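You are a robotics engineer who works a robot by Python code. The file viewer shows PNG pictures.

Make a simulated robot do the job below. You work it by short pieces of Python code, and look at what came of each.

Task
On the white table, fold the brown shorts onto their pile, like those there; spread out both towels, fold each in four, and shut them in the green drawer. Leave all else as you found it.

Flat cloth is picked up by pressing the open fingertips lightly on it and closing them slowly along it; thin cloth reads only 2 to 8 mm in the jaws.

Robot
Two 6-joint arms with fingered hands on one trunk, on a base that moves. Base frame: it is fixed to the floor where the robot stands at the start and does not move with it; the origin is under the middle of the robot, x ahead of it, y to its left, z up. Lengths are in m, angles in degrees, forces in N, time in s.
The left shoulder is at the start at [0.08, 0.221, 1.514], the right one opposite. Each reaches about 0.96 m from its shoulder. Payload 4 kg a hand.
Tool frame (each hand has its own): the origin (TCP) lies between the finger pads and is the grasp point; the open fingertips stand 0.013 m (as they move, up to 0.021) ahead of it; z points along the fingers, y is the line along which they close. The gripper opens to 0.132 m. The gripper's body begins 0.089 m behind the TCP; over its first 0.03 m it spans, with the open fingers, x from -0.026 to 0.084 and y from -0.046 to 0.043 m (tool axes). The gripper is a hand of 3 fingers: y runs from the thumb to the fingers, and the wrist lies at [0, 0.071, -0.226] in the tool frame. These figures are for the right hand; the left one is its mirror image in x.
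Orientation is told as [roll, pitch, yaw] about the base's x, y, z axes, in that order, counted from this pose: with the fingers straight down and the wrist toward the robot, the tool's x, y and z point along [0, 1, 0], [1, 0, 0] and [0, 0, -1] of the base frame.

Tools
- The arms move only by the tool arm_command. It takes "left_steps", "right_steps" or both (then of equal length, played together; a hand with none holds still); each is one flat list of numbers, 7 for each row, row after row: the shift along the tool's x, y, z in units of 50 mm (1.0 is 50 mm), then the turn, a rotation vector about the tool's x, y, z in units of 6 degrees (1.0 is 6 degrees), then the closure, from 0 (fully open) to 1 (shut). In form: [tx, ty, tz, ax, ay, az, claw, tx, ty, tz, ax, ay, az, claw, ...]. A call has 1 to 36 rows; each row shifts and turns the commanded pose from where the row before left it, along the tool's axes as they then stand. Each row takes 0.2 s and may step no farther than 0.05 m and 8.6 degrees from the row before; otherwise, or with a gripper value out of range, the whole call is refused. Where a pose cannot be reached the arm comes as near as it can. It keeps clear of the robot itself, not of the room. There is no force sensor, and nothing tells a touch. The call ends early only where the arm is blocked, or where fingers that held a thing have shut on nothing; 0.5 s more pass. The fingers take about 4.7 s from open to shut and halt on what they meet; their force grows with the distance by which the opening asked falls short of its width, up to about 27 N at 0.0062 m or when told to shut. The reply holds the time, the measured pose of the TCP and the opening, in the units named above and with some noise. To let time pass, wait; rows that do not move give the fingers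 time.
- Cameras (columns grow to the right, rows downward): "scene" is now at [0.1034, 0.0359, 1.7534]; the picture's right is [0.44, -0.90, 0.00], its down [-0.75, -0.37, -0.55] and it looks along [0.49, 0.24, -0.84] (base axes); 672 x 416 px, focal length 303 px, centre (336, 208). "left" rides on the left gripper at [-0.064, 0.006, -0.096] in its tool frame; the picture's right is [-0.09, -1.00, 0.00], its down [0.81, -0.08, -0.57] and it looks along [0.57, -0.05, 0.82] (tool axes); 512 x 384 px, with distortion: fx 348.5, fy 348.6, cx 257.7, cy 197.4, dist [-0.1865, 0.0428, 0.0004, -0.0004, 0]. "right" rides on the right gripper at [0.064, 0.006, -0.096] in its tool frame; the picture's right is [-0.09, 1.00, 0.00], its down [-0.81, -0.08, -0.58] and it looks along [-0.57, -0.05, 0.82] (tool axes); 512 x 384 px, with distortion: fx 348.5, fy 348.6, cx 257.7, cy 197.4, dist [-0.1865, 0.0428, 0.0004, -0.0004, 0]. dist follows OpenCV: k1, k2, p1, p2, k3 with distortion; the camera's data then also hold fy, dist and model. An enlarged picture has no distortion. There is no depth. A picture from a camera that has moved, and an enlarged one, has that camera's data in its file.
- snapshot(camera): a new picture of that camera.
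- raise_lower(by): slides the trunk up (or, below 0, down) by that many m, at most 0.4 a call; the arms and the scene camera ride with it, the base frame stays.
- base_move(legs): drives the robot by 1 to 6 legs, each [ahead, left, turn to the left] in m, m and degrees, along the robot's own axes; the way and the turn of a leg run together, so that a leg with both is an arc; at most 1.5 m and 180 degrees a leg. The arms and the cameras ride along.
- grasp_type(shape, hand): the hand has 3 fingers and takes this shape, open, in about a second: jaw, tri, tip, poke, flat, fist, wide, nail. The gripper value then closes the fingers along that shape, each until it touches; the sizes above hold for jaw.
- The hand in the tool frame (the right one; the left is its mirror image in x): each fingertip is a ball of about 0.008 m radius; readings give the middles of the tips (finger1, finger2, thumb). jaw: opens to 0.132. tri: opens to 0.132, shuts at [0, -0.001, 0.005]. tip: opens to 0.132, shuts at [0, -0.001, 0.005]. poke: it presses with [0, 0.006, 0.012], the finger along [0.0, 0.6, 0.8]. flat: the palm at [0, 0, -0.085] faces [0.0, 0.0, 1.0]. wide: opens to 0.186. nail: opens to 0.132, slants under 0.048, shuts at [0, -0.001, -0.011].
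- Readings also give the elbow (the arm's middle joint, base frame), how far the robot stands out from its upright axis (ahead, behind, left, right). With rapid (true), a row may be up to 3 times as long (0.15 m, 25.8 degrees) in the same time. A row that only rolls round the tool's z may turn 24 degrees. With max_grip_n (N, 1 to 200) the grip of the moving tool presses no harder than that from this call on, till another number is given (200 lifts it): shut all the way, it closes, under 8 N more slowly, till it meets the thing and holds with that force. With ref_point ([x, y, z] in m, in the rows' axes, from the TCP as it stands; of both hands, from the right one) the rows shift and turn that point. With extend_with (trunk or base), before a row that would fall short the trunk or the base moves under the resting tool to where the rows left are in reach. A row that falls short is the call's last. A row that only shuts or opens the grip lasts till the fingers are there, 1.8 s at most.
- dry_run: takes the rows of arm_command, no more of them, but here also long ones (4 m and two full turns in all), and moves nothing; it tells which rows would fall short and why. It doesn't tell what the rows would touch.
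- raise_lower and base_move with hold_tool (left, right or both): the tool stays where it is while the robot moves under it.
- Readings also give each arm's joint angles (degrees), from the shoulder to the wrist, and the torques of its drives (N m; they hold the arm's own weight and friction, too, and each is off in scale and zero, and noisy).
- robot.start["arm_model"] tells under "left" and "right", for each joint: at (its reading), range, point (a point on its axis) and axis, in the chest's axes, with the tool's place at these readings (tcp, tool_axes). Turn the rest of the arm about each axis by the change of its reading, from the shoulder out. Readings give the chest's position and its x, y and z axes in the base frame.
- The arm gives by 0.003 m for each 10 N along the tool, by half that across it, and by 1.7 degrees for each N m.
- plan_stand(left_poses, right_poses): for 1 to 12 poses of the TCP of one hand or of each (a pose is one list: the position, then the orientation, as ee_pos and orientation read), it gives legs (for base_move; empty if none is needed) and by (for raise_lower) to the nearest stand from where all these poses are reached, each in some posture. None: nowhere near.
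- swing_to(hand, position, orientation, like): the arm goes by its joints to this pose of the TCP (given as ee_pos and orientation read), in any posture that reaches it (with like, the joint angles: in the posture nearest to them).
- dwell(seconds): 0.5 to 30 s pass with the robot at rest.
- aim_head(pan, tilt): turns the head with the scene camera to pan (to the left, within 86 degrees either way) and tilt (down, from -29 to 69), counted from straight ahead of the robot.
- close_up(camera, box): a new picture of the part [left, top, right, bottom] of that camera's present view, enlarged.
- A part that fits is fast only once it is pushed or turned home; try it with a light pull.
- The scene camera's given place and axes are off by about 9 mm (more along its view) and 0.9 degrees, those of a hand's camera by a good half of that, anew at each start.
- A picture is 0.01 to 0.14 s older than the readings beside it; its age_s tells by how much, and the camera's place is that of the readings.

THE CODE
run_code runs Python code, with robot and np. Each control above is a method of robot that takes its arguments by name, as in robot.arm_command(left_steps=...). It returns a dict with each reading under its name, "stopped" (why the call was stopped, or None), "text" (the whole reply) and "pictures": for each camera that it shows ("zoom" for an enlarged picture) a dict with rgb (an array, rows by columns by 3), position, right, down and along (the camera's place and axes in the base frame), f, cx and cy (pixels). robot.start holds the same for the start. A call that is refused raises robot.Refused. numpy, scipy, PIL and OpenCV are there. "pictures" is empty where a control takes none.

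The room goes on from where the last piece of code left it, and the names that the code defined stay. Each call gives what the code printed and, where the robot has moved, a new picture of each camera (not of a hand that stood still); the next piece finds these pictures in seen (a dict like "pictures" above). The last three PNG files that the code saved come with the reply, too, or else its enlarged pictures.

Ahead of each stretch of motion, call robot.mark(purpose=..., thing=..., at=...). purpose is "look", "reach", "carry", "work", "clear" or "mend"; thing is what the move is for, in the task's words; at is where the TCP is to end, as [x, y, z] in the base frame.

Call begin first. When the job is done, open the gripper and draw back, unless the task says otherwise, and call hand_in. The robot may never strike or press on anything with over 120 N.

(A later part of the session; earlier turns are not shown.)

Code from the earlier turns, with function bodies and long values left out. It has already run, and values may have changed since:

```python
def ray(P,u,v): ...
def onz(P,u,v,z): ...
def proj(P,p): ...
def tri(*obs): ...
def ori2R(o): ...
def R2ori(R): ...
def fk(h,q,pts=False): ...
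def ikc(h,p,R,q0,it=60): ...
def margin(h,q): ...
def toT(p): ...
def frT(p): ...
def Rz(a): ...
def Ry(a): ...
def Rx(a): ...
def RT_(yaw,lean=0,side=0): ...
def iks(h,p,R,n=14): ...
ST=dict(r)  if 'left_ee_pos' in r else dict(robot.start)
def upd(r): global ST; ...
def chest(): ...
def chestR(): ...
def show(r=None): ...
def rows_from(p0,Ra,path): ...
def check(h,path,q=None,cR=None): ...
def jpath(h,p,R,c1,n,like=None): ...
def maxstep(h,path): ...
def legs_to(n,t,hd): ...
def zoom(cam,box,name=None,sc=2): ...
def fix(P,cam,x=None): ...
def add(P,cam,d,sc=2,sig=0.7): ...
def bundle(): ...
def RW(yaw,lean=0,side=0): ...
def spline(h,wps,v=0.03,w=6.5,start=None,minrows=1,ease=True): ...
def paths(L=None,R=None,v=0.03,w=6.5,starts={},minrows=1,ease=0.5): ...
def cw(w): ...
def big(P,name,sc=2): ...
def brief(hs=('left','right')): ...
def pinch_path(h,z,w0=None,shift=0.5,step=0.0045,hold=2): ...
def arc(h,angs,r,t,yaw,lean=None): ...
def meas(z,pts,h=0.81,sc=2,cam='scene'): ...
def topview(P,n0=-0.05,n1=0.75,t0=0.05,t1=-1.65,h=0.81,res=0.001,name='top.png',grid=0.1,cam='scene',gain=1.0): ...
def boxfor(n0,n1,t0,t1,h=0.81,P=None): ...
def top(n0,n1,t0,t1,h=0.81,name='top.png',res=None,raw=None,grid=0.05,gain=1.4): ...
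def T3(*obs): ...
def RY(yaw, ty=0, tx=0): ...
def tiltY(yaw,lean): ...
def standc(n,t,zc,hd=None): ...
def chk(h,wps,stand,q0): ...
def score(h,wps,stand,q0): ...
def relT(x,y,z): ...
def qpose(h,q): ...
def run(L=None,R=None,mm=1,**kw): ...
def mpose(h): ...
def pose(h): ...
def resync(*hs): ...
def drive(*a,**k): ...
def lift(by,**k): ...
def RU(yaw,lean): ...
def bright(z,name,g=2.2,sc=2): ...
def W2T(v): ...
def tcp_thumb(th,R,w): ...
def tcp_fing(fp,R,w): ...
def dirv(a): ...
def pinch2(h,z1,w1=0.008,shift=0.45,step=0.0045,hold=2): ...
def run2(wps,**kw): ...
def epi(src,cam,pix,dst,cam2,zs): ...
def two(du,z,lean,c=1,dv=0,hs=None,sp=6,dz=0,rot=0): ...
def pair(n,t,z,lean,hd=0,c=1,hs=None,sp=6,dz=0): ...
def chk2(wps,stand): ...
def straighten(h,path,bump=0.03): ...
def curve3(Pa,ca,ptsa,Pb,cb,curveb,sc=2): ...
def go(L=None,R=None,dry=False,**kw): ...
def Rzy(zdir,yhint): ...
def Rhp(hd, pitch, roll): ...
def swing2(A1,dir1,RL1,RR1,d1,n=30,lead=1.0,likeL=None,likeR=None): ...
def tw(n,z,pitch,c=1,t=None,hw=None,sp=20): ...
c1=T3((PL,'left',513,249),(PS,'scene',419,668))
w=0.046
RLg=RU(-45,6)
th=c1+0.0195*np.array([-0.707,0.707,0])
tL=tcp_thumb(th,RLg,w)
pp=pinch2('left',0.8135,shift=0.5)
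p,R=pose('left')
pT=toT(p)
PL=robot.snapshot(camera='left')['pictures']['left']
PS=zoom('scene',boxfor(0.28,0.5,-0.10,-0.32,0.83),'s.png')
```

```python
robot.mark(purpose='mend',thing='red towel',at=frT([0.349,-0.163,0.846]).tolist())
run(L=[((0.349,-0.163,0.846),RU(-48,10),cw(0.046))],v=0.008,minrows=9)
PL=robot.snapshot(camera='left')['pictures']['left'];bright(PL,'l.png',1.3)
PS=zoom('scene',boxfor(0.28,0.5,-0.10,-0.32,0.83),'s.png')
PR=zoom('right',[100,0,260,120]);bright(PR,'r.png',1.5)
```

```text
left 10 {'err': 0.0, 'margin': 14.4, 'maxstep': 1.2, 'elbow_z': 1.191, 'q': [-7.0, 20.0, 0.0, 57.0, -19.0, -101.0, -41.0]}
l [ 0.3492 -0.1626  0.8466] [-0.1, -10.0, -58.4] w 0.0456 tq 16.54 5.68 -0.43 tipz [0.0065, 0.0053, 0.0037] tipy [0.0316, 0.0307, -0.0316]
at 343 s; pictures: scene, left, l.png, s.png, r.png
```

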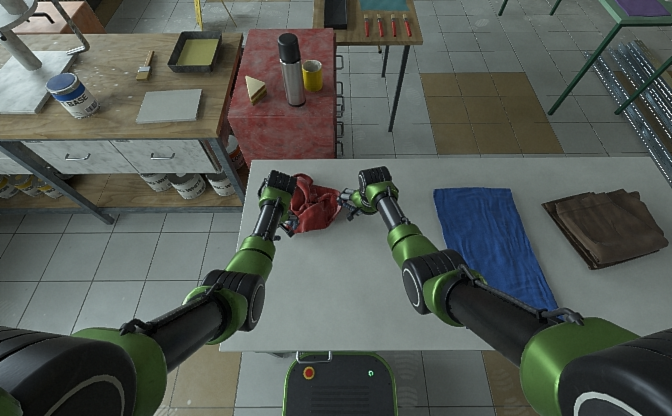

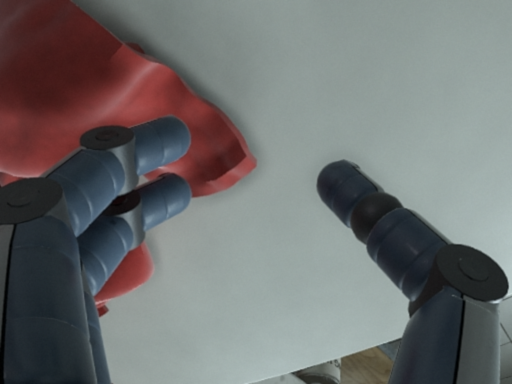

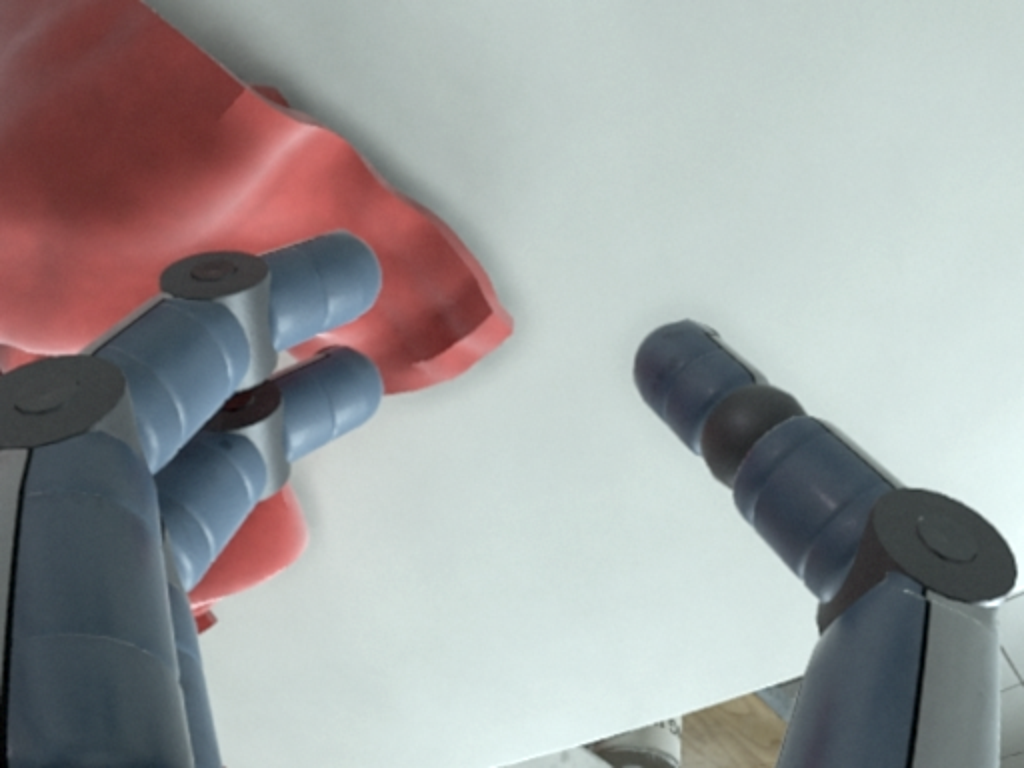

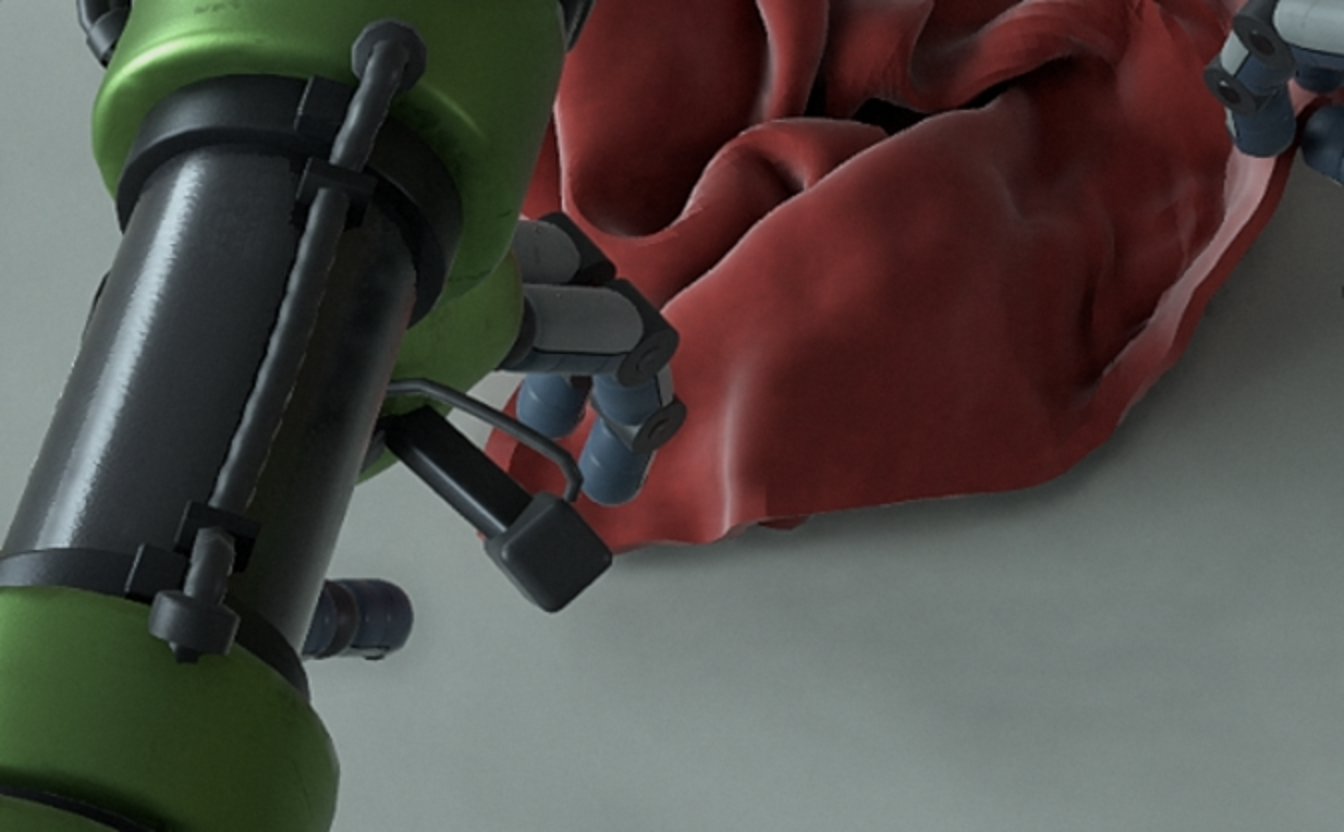

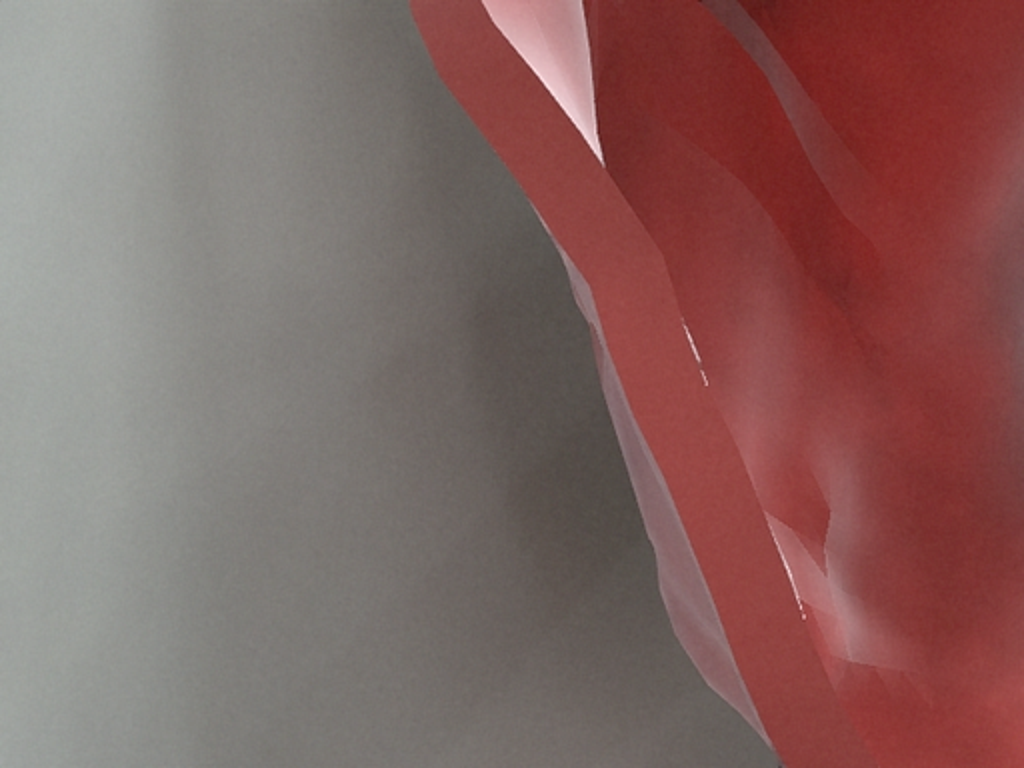

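```python
robot.mark(purpose='work',thing='red towel',at=frT([0.38,-0.42,1.19]).tolist())
run(L=[((0.315,-0.15,0.875),Rhp(-48,66,0),cw(0.048)),((0.23,-0.17,0.92),Rhp(-42,35,0),cw(0.05))],
    R=[((0.44,-0.372,0.92),Rhp(48,42,0),1),((0.38,-0.42,1.19),Rhp(35,22,0),1)],v=0.025)
PL=robot.snapshot(camera='left')['pictures']['left'];bright(PL,'l.png',1.3)
PS=zoom('scene',[250,100,430,260],'s.png')
```

```text
left 17 {'err': 0.0002, 'margin': 14.0, 'maxstep': 7.6, 'elbow_z': 1.152, 'q': [12.0, -20.0, 0.0, 107.0, 12.0, -78.0, -56.0]}
right 17 {'err': 0.0002, 'margin': 12.0, 'maxstep': 6.0, 'elbow_z': 1.157, 'q': [-7.0, 4.0, 0.0, 125.0, 13.0, -103.0, -22.0]}
l [ 0.2307 -0.1694  0.9196] [0.0, -55.0, -52.6] w 0.0494 tq 3.08 6.17 0.16 tipz [0.0062, 0.0043, 0.0037] tipy [0.032, 0.032, -0.0335]
r [ 0.3797 -0.4193  1.1893] [0.3, -67.9, 24.3] w 0.0062 tq 11.36 7.12 0.6 tipz [0.0047, 0.0043, 0.0003] tipy [0.0088, 0.0087, -0.0057]
at 348 s; pictures: scene, right, left, l.png, s.png
```

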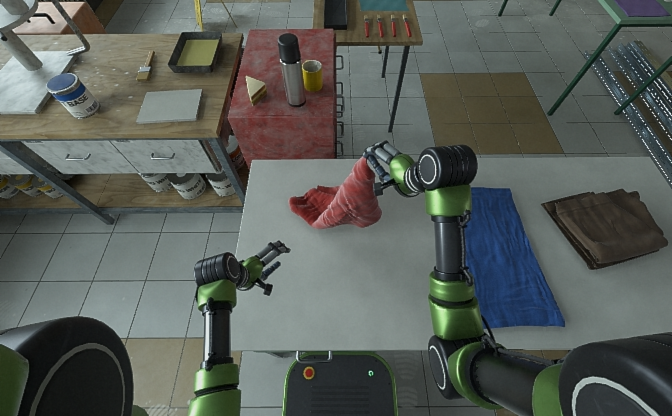

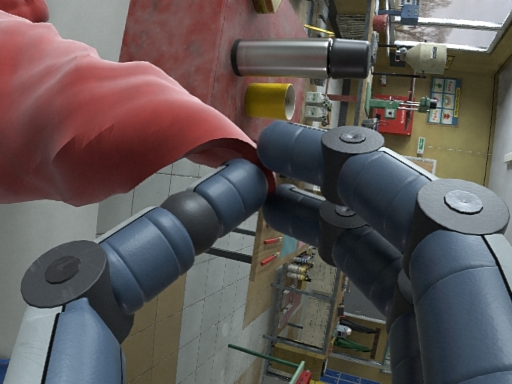

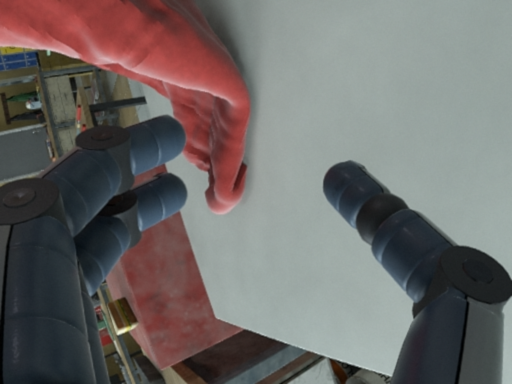

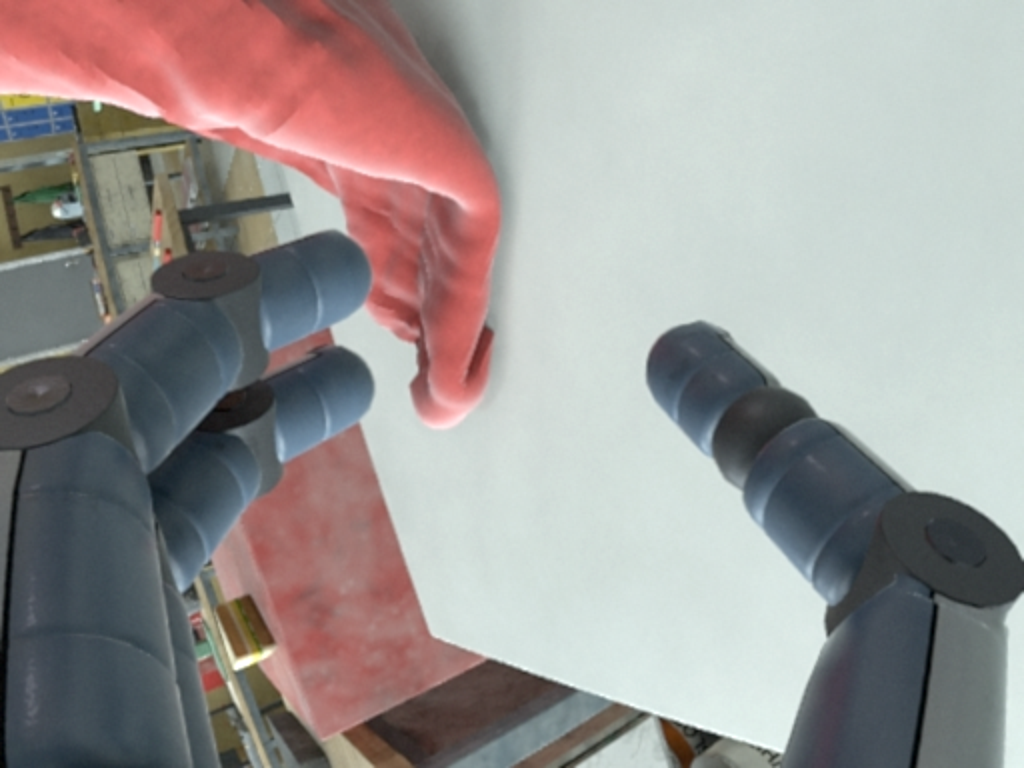

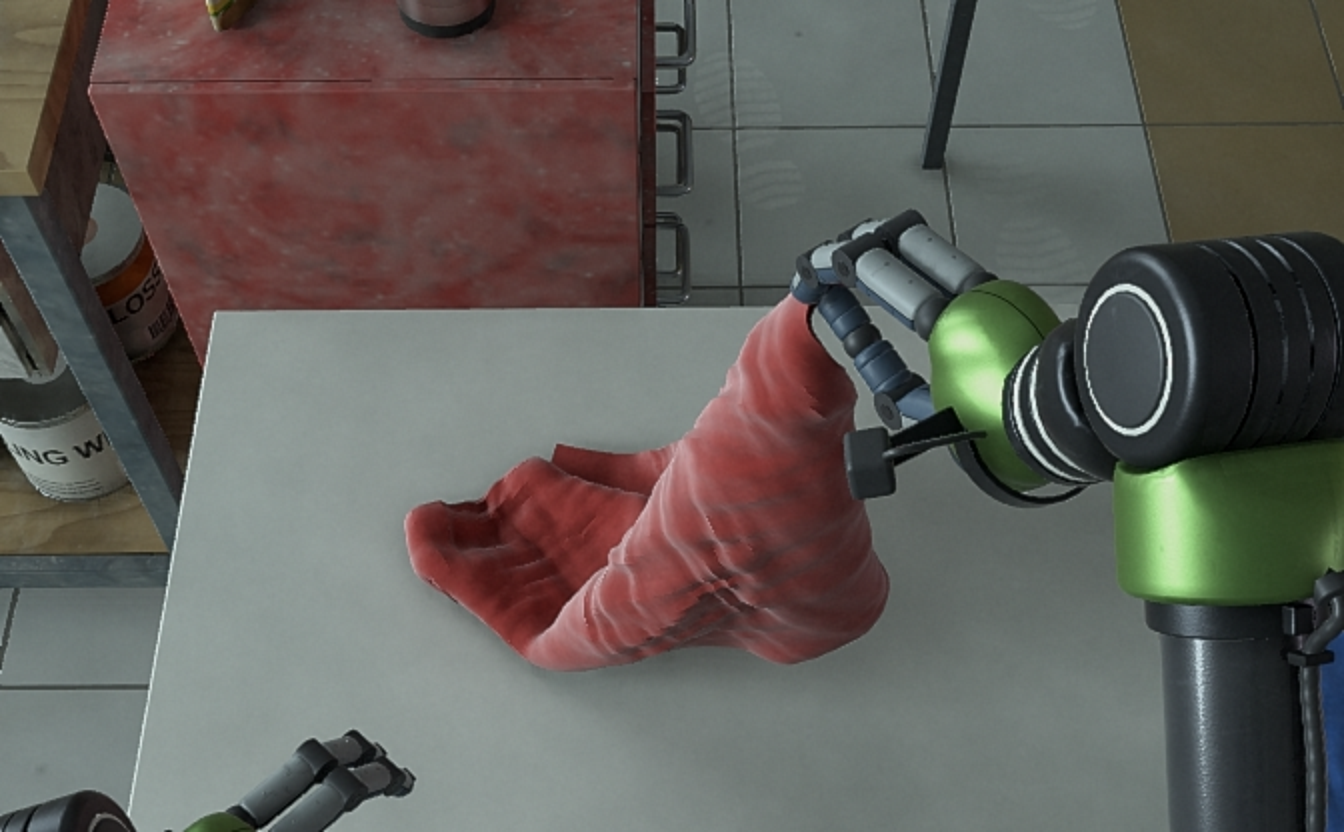

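```python
PR=robot.snapshot(camera='right')['pictures']['right']
Z=zoom('right',[0,10,300,235]);bright(Z,'r.png',1.3)
Z2=zoom('scene',[325,145,400,235]);bright(Z2,'s.png',1.3)
Z3=zoom('left',[0,0,260,195]);bright(Z3,'l.png',1.0)
```

```text
at 352 s; pictures: r.png, s.png, l.png
```

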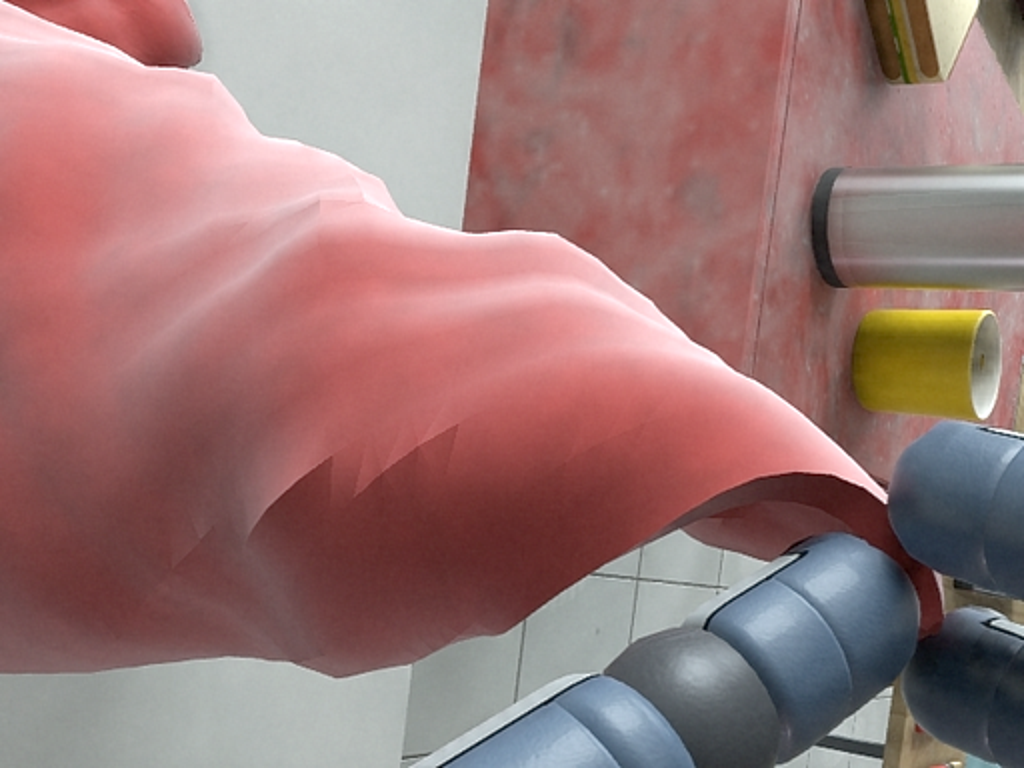

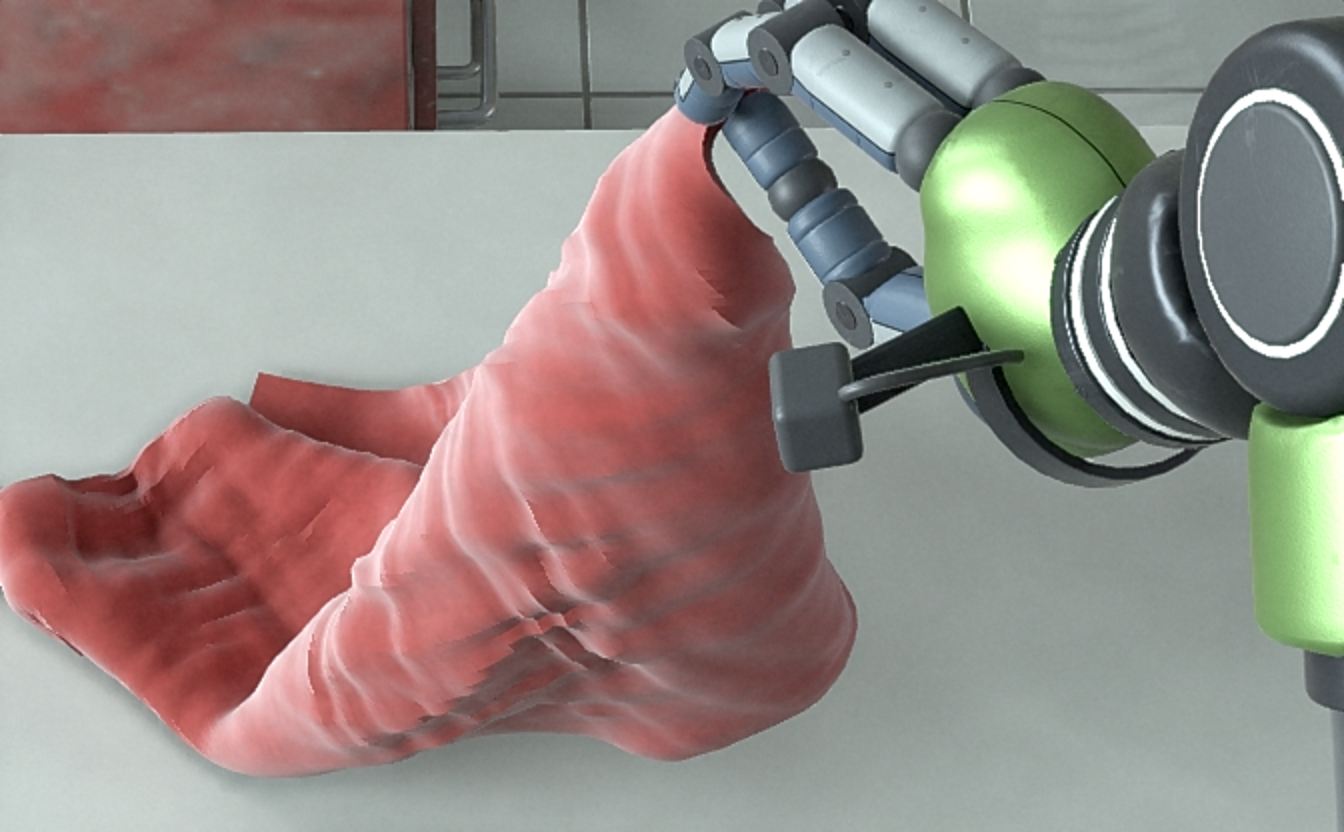

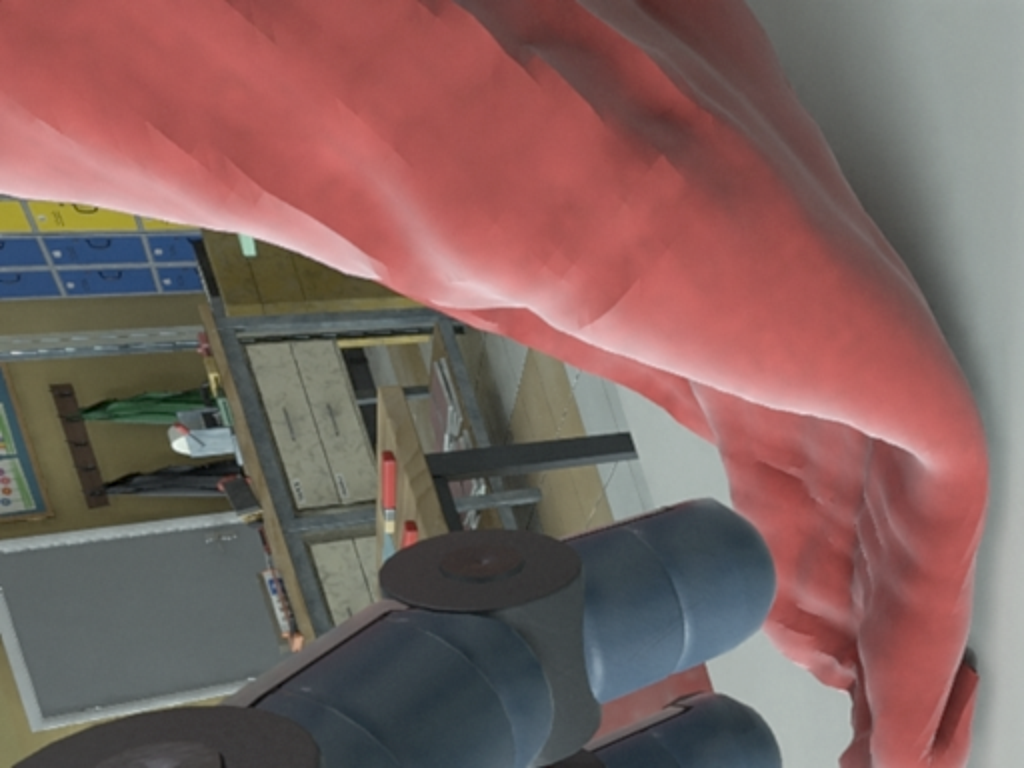

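```python
st=standc(-0.31,-0.3455,1.53)
for hd,pt in ((-10,20),(-30,25),(-45,30),(-60,35)):
    for p in ((0.28,-0.34,1.22),(0.33,-0.40,1.24)):
        print(hd,pt,p,chk('right',[((0.27,-0.42,1.19),Rhp(35,22,0)),(p,Rhp(hd/2+17,pt,0)),(p,Rhp(hd,pt,0))],st,ST['right_joint angles']))
```

```text
-10 20 (0.28, -0.34, 1.22) ok12 ok12 ok8 [ -39.   14.  116.  -23. -107.   38.]
-10 20 (0.33, -0.4, 1.24) ok12 ok11 ok8 [ -28.   17.  115.  -19. -107.   29.]
-30 25 (0.28, -0.34, 1.22) ok12 ok4 XX0 [ -41.   23.  105.  -27. -115.   57.]
-30 25 (0.33, -0.4, 1.24) ok12 ok4 XX0 [ -32.   25.  105.  -24. -115.   49.]
-45 30 (0.28, -0.34, 1.22) ok12 XX0 XX0 [ -41.   30.   96.  -24. -115.   72.]
-45 30 (0.33, -0.4, 1.24) ok12 XX0 XX0 [ -32.   32.   96.  -23. -115.   64.]
-60 35 (0.28, -0.34, 1.22) ok12 XX0 XX0 [ -39.   37.   87.  -18. -115.   89.]
-60 35 (0.33, -0.4, 1.24) ok12 XX0 XX0 [ -31.   39.   86.  -18. -115.   81.]
at 352 s; pictures: none, as the robot has not moved
```

```python
robot.mark(purpose='work',thing='red towel',at=frT([0.26,-0.345,1.22]).tolist())
r=drive(-0.31,-0.35);print(r['stopped'])
run(R=[((0.26,-0.345,1.22),Rhp(-15,13,0),1)],v=0.02,w=4.5)
robot.dwell(seconds=0.8)
PL=robot.snapshot(camera='left')['pictures']['left'];bright(PL,'l.png',1.2)
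PS=zoom('scene',[260,110,420,250],'s.png')
PR=robot.snapshot(camera='right')['pictures']['right'];bright(PR,'r.png',1.2)
show()
```

```text
None
right 15 {'err': 0.0, 'margin': 12.1, 'maxstep': 5.9, 'elbow_z': 1.155, 'q': [-44.0, 10.0, 0.0, 116.0, -32.0, -103.0, 45.0]}
r [ 0.2577 -0.3446  1.2207] [-0.5, -76.9, -24.8] w 0.006 tq 13.47 7.11 0.77 tipz [0.0038, 0.0043, 0.0003] tipy [0.0081, 0.0087, -0.0057]
t 357.3 stopped None base [0.4081, 0.4118, -10.4] baseT [-0.3099 -0.346 ] chest z 1.529
  left T [ 0.1229 -0.1731  0.92  ] ori [0.0, -55.0, -52.6] w 0.0494 q [12.0, -19.9, 0.0, 106.9, 12.4, -78.3, -55.6]
     tips [[-0.0118, 0.032, 0.0062], [0.012, 0.032, 0.0043], [0.0008, -0.0335, 0.0037]] tq [0.59, 2.04, 0.26, 6.64, 0.45, 0.12, 0.04]
  right T [ 0.2577 -0.3446  1.2207] ori [-0.5, -76.9, -24.8] w 0.006 q [-43.9, 10.1, 0.0, 116.7, -31.8, -103.3, 44.5]
     tips [[0.0124, 0.0081, 0.0038], [-0.0119, 0.0087, 0.0043], [0.0, -0.0057, 0.0003]] tq [-0.66, 13.47, 0.11, 7.11, -0.58, 0.77, 0.1]
at 358 s; pictures: scene, right, left, l.png, s.png, r.png
```

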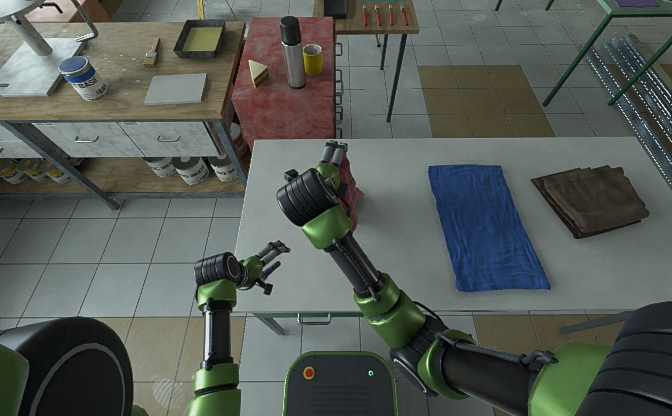

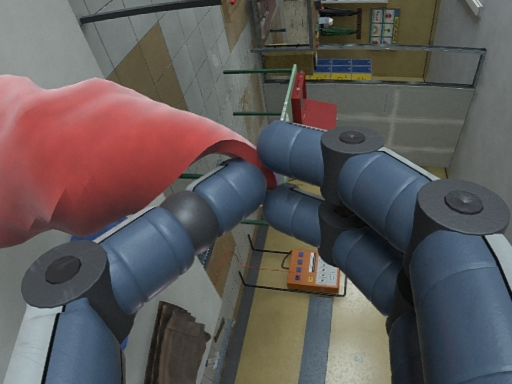

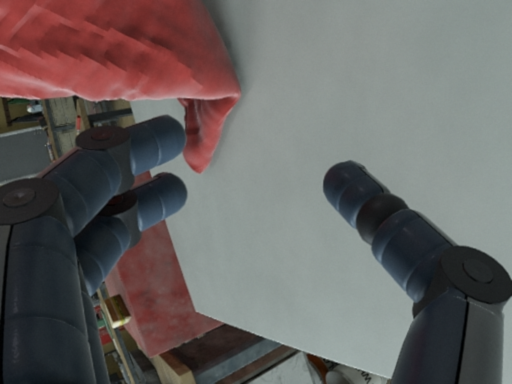

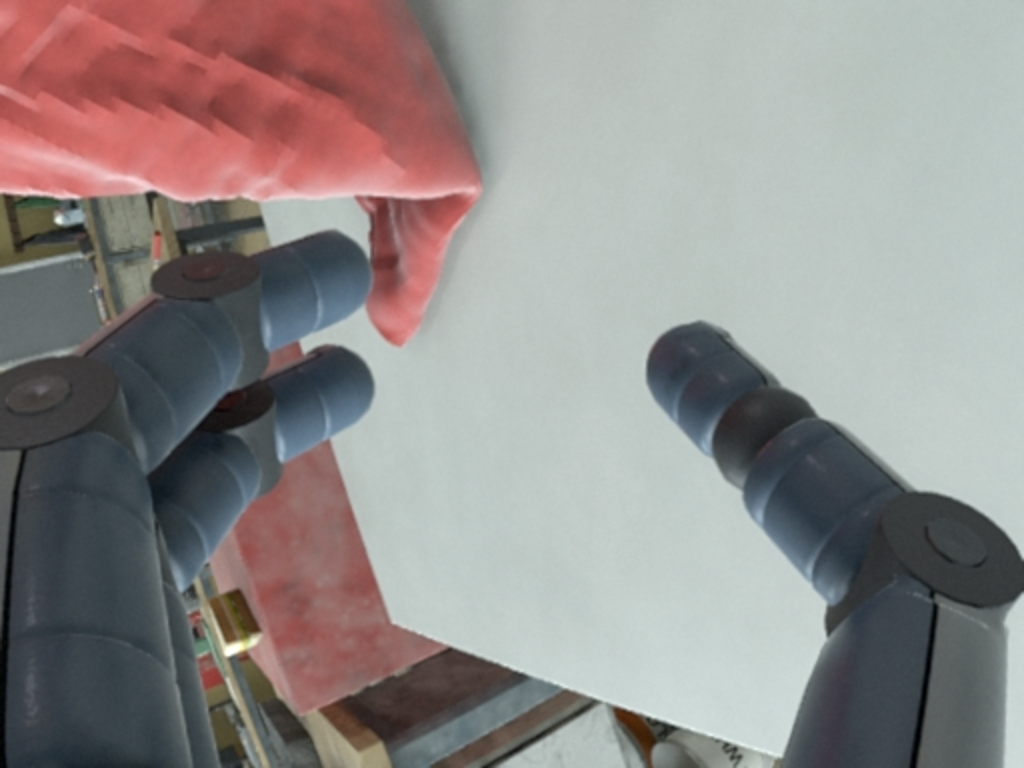

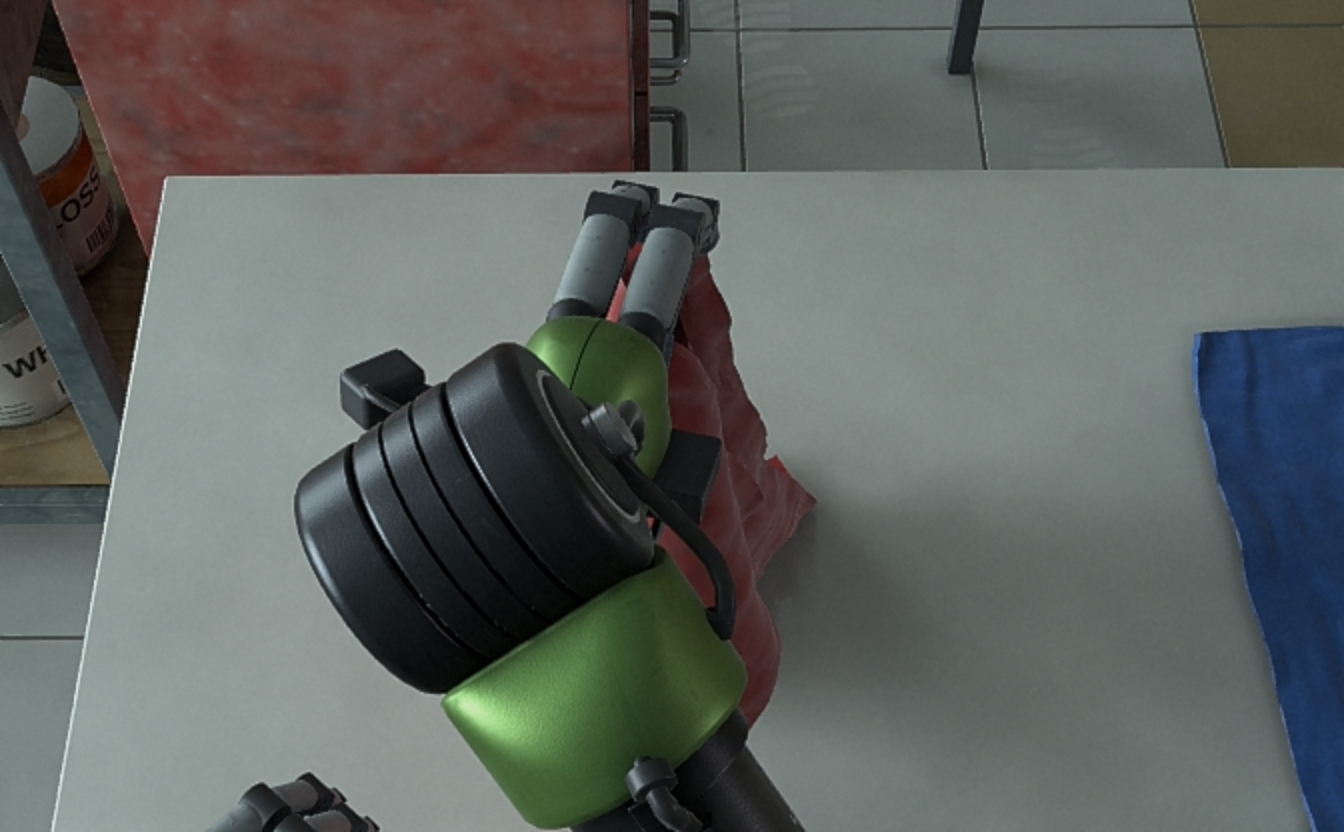

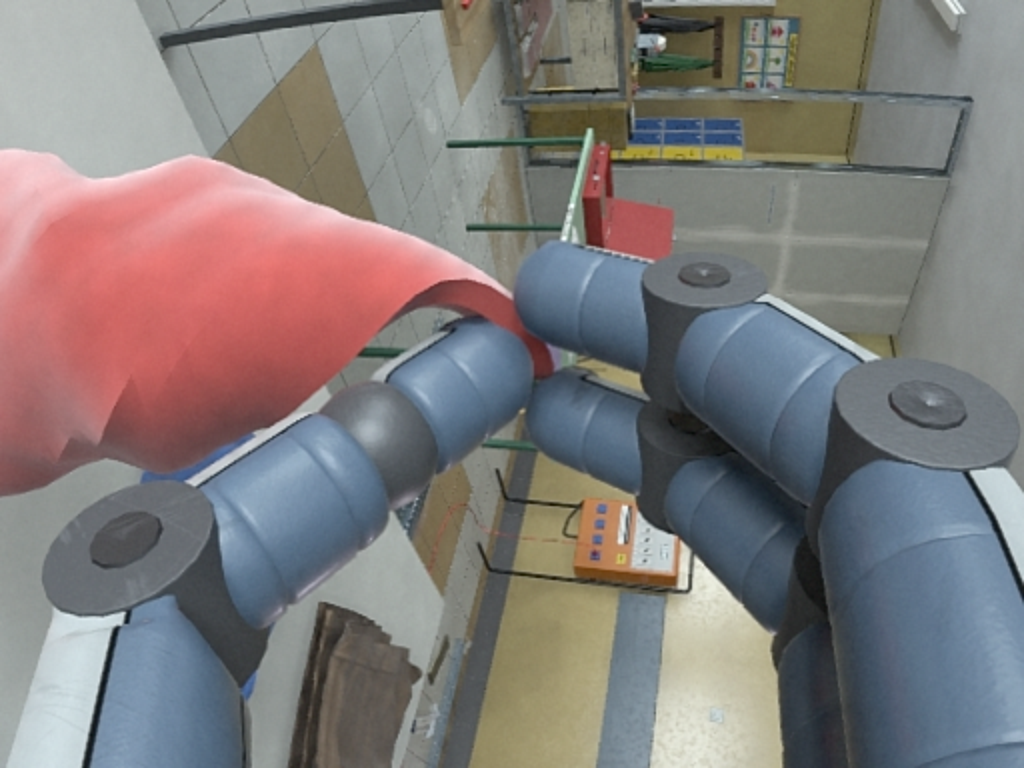

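```python
print(meas(PS,[(818,503),(778,455),(760,570)],h=0.81))
print({k:[j['range'] for j in (v['joints'] if isinstance(v,dict) and 'joints' in v else [])] for k,v in robot.start['arm_model'].items() if k in('left','right')})
st=standc(-0.31,-0.346,1.529)
for p,R in (((0.27,-0.61,1.13),Rhp(40,25,0)),((0.27,-0.61,1.13),Rhp(50,35,45)),((0.27,-0.61,1.13),Rhp(60,40,80)),((0.2,-0.61,1.13),Rhp(60,40,80)),((0.15,-0.61,1.12),Rhp(70,45,90))):
    print(p,chk('right',[((0.26,-0.48,1.2),Rhp(15,18,0)),(p,R)],st,ST['right_joint angles']))
```

```text
(818, 503) [ 0.4099 -0.4409  0.81  ]
(778, 455) [ 0.4462 -0.4171  0.81  ]
(760, 570) [ 0.3612 -0.4032  0.81  ]
[array([ 0.4099, -0.4409,  0.81  ]), array([ 0.4462, -0.4171,  0.81  ]), array([ 0.3612, -0.4032,  0.81  ])]
{'left': [], 'right': []}
(0.27, -0.61, 1.13) ok15 ok10 [  23.    6.  112.   23. -105.  -54.]
(0.27, -0.61, 1.13) ok15 ok29 [ 20.   5. 116.  11. -86. -99.]
(0.27, -0.61, 1.13) ok15 ok30 [  23.    4.  114.   27.  -70. -142.]
(0.2, -0.61, 1.13) ok15 ok23 [  28.   -5.  124.   31.  -73. -146.]
(0.15, -0.61, 1.12) ok15 ok3 [  33.   -8.  126.   43.  -79. -169.]
at 358 s; pictures: none, as the robot has not moved
```

```python
robot.mark(purpose='work',thing='red towel',at=frT([0.28,-0.61,1.14]).tolist())
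run(R=[((0.265,-0.47,1.185),Rhp(18,22,15),1),((0.28,-0.61,1.14),Rhp(50,35,45),1)],v=0.022,w=5.5)
robot.dwell(seconds=0.6)
PS=zoom('scene',[300,130,460,260],'s.png')
PR=robot.snapshot(camera='right')['pictures']['right'];bright(PR,'r.png',1.2)
PT=top(0.15,0.55,-0.2,-0.7,h=0.81)
```

```text
right 22 {'err': 0.0002, 'margin': 12.5, 'maxstep': 8.7, 'elbow_z': 1.153, 'q': [19.0, 7.0, 0.0, 115.0, 10.0, -88.0, -98.0]}
r [ 0.2798 -0.6108  1.1393] [-45.5, -35.8, 99.6] w 0.005 tq 12.44 6.83 0.66 tipz [0.0052, 0.002, 0.0007] tipy [0.0088, 0.0043, -0.005]
at 365 s; pictures: scene, right, s.png, r.png, top.png
```

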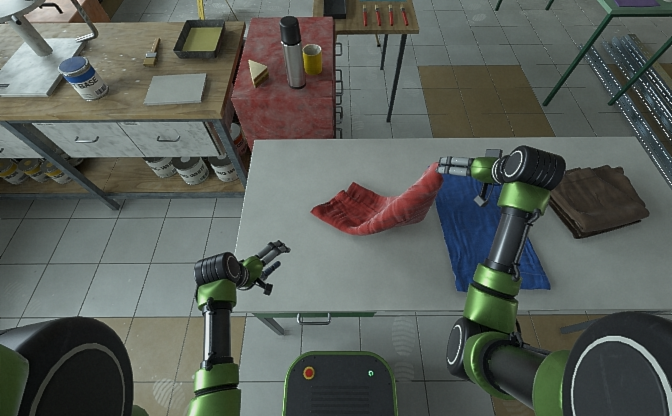

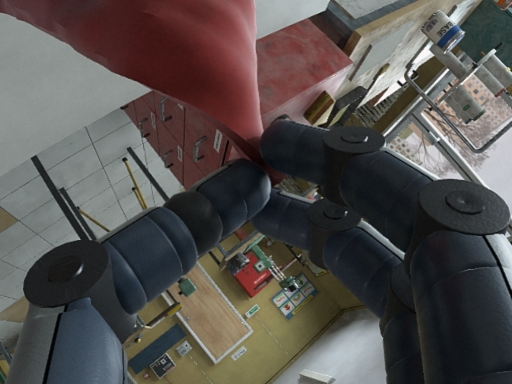

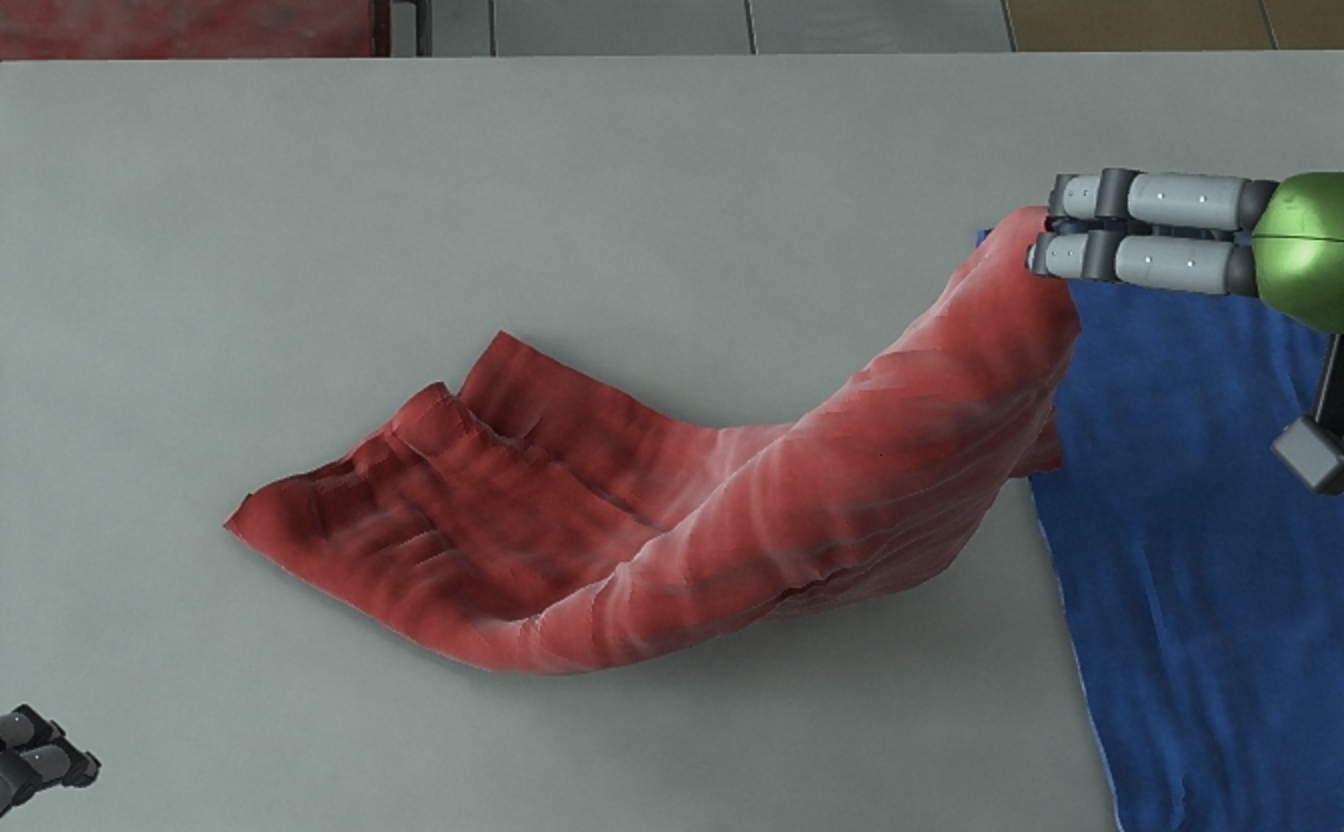

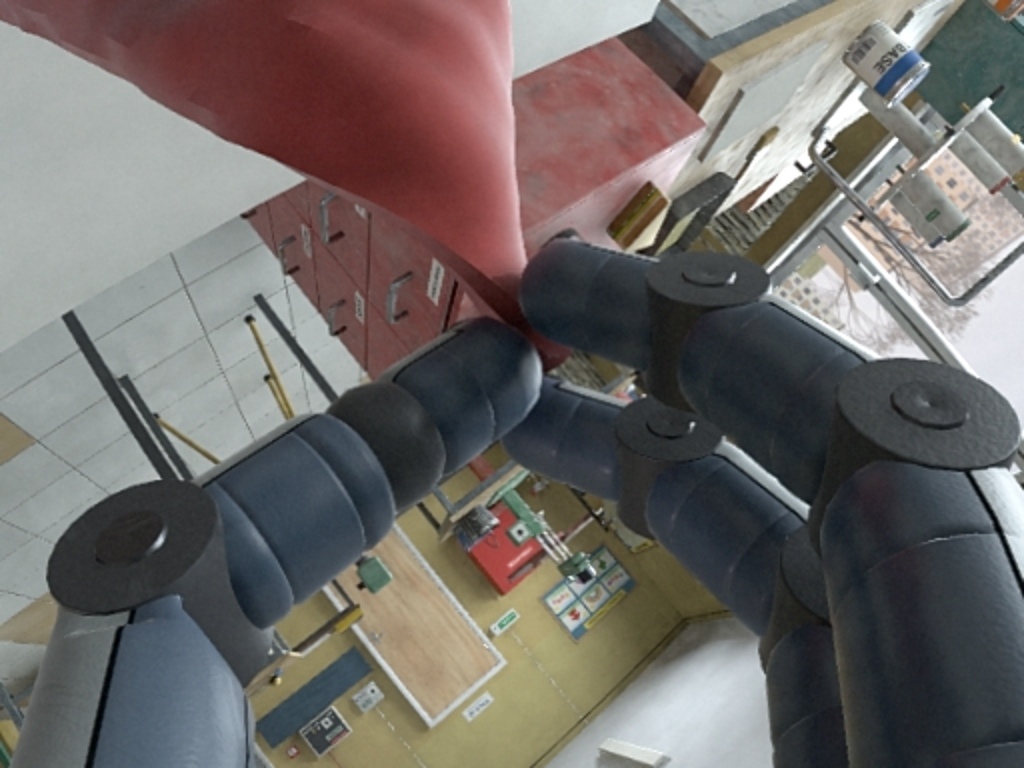

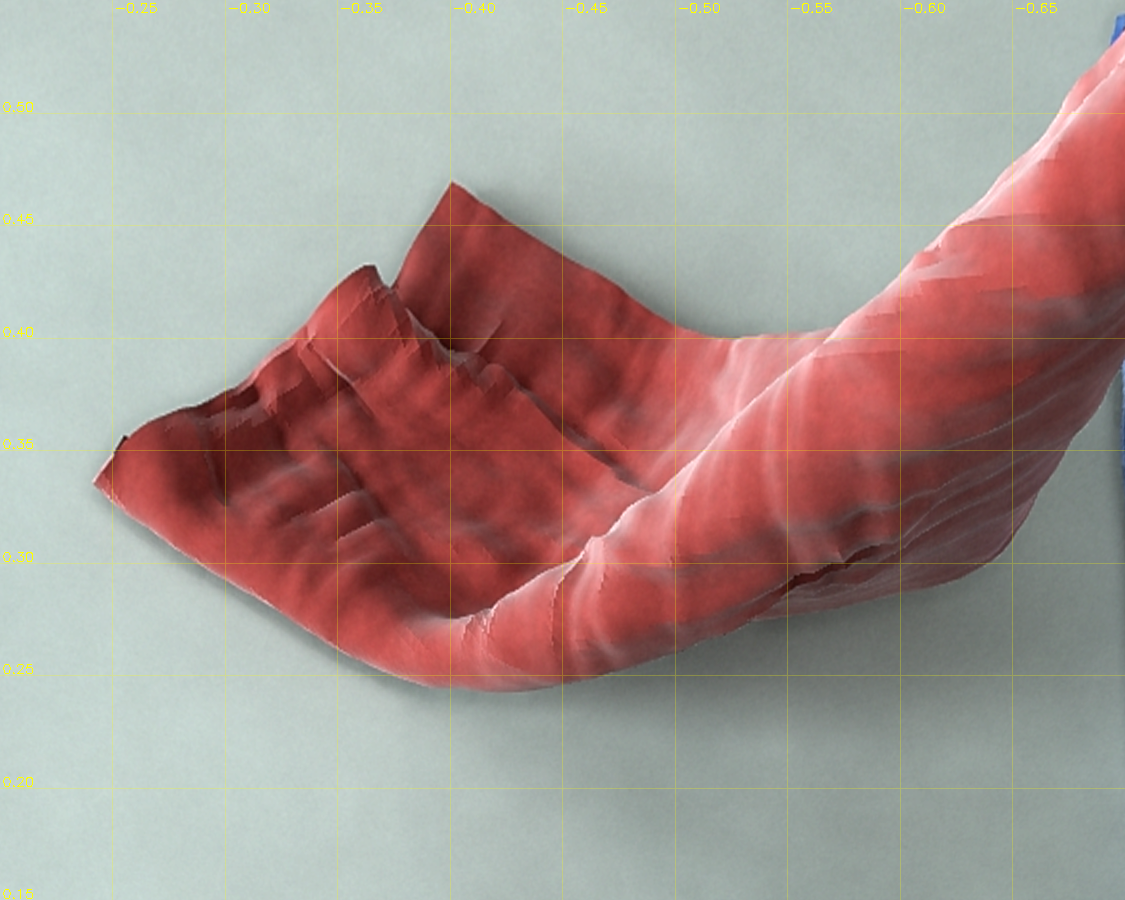

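```python
c3=meas(PS,[(501,331),(600,380),(462,392)],h=0.808)
for nb,zc in ((-0.2,1.38),(-0.2,1.34),(-0.17,1.38),(-0.2,1.30)):
    st=standc(nb,-0.346,zc)
    print(nb,zc)
    for yaw in (-145,-160):
        print('  L',yaw,chk('left',[((0.3,-0.3,0.95),Rhp(-70,55,-30)),((0.45,-0.405,0.87),RU(yaw,4)),((0.445,-0.407,0.815),RU(yaw,4))],st,[-15,20,0,80,-20,-80,-90]))
    for name,z,n in(('hang',1.13,0.25),('hang',1.13,0.18)):
        print('  ',name,n,'L',chk('left',[((n,-0.145,z),Rhp(-65,42,-80))],st,[-15,20,0,80,-20,-80,-120]),'R',chk('right',[((n,-0.60,z),Rhp(65,42,80))],st,[15,20,0,80,20,-80,-120]))
    print('   lay L',chk('left',[((0.38,-0.145,0.825),RU(-140,15))],st,[-15,20,0,80,-20,-80,-120]),'R',chk('right',[((0.38,-0.60,0.825),RU(140,15))],st,[15,20,0,80,20,-80,-120]))
```

```text
(501, 331) [ 0.4699 -0.4014  0.808 ]
(600, 380) [ 0.4347 -0.4588  0.808 ]
(462, 392) [ 0.4264 -0.3774  0.808 ]
-0.2 1.38
  L -145 ok6 ok35 ok43 [ -31.   39.   45.  -34.  -72. -107.]
  L -160 ok6 ok42 ok49 [ -30.   36.   51.  -30.  -65. -122.]
   hang 0.25 L XX0 [  22.    3.  147.   28. -102. -131.] R ok3 [  32.    6.  144.   35. -104. -135.]
   hang 0.18 L XX0 [  30.   -7.  147.   34. -105. -134.] R XX0 [  41.   -1.  147.   43. -108. -138.]
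   lay L ok33 [  -3.   17.   84.  -17.  -82. -138.] R ok29 [   3.   17.   84.  -15.  -81. -143.]
-0.2 1.34
  L -145 XX0 ok30 ok37 [ -31.   38.   54.  -33.  -78. -111.]
  L -160 XX0 ok36 ok43 [ -30.   35.   59.  -28.  -72. -126.]
   hang 0.25 L XX0 [  22.   11.  147.   30. -110. -126.] R ok1 [  32.   13.  146.   37. -111. -130.]
   hang 0.18 L XX0 [  30.    3.  147.   37. -114. -126.] R XX0 [  41.    7.  147.   46. -115. -130.]
   lay L ok27 [  -3.   18.   89.  -17.  -88. -139.] R ok27 [   3.   18.   89.  -15.  -87. -145.]
-0.17 1.38
  L -145 ok5 ok31 ok39 [ -33.   33.   56.  -34.  -76. -108.]
  L -160 ok5 ok38 ok45 [ -32.   31.   60.  -29.  -70. -123.]
   hang 0.25 L XX0 [  25.   -1.  147.   31. -103. -132.] R XX0 [  35.    3.  147.   38. -106. -136.]
   hang 0.18 L XX0 [  35.  -12.  147.   38. -105. -136.] R XX0 [  47.   -5.  147.   48. -110. -140.]
   lay L ok31 [  -3.   13.   90.  -17.  -84. -138.] R ok28 [   3.   13.   90.  -15.  -83. -144.]
-0.2 1.3
  L -145 XX0 ok25 ok31 [ -31.   38.   61.  -33.  -84. -115.]
  L -160 XX0 ok31 ok37 [ -30.   36.   65.  -27.  -78. -129.]
   hang 0.25 L XX0 [  22.   19.  147.   32. -115. -121.] R XX0 [  32.   21.  147.   40. -115. -124.]
   hang 0.18 L XX0 [  30.   13.  147.   40. -115. -119.] R XX0 [  41.   17.  147.   50. -115. -121.]
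   lay L ok21 [  -3.   20.   94.  -17.  -94. -141.] R ok22 [   3.   20.   94.  -15.  -93. -146.]
at 365 s; pictures: none, as the robot has not moved
```

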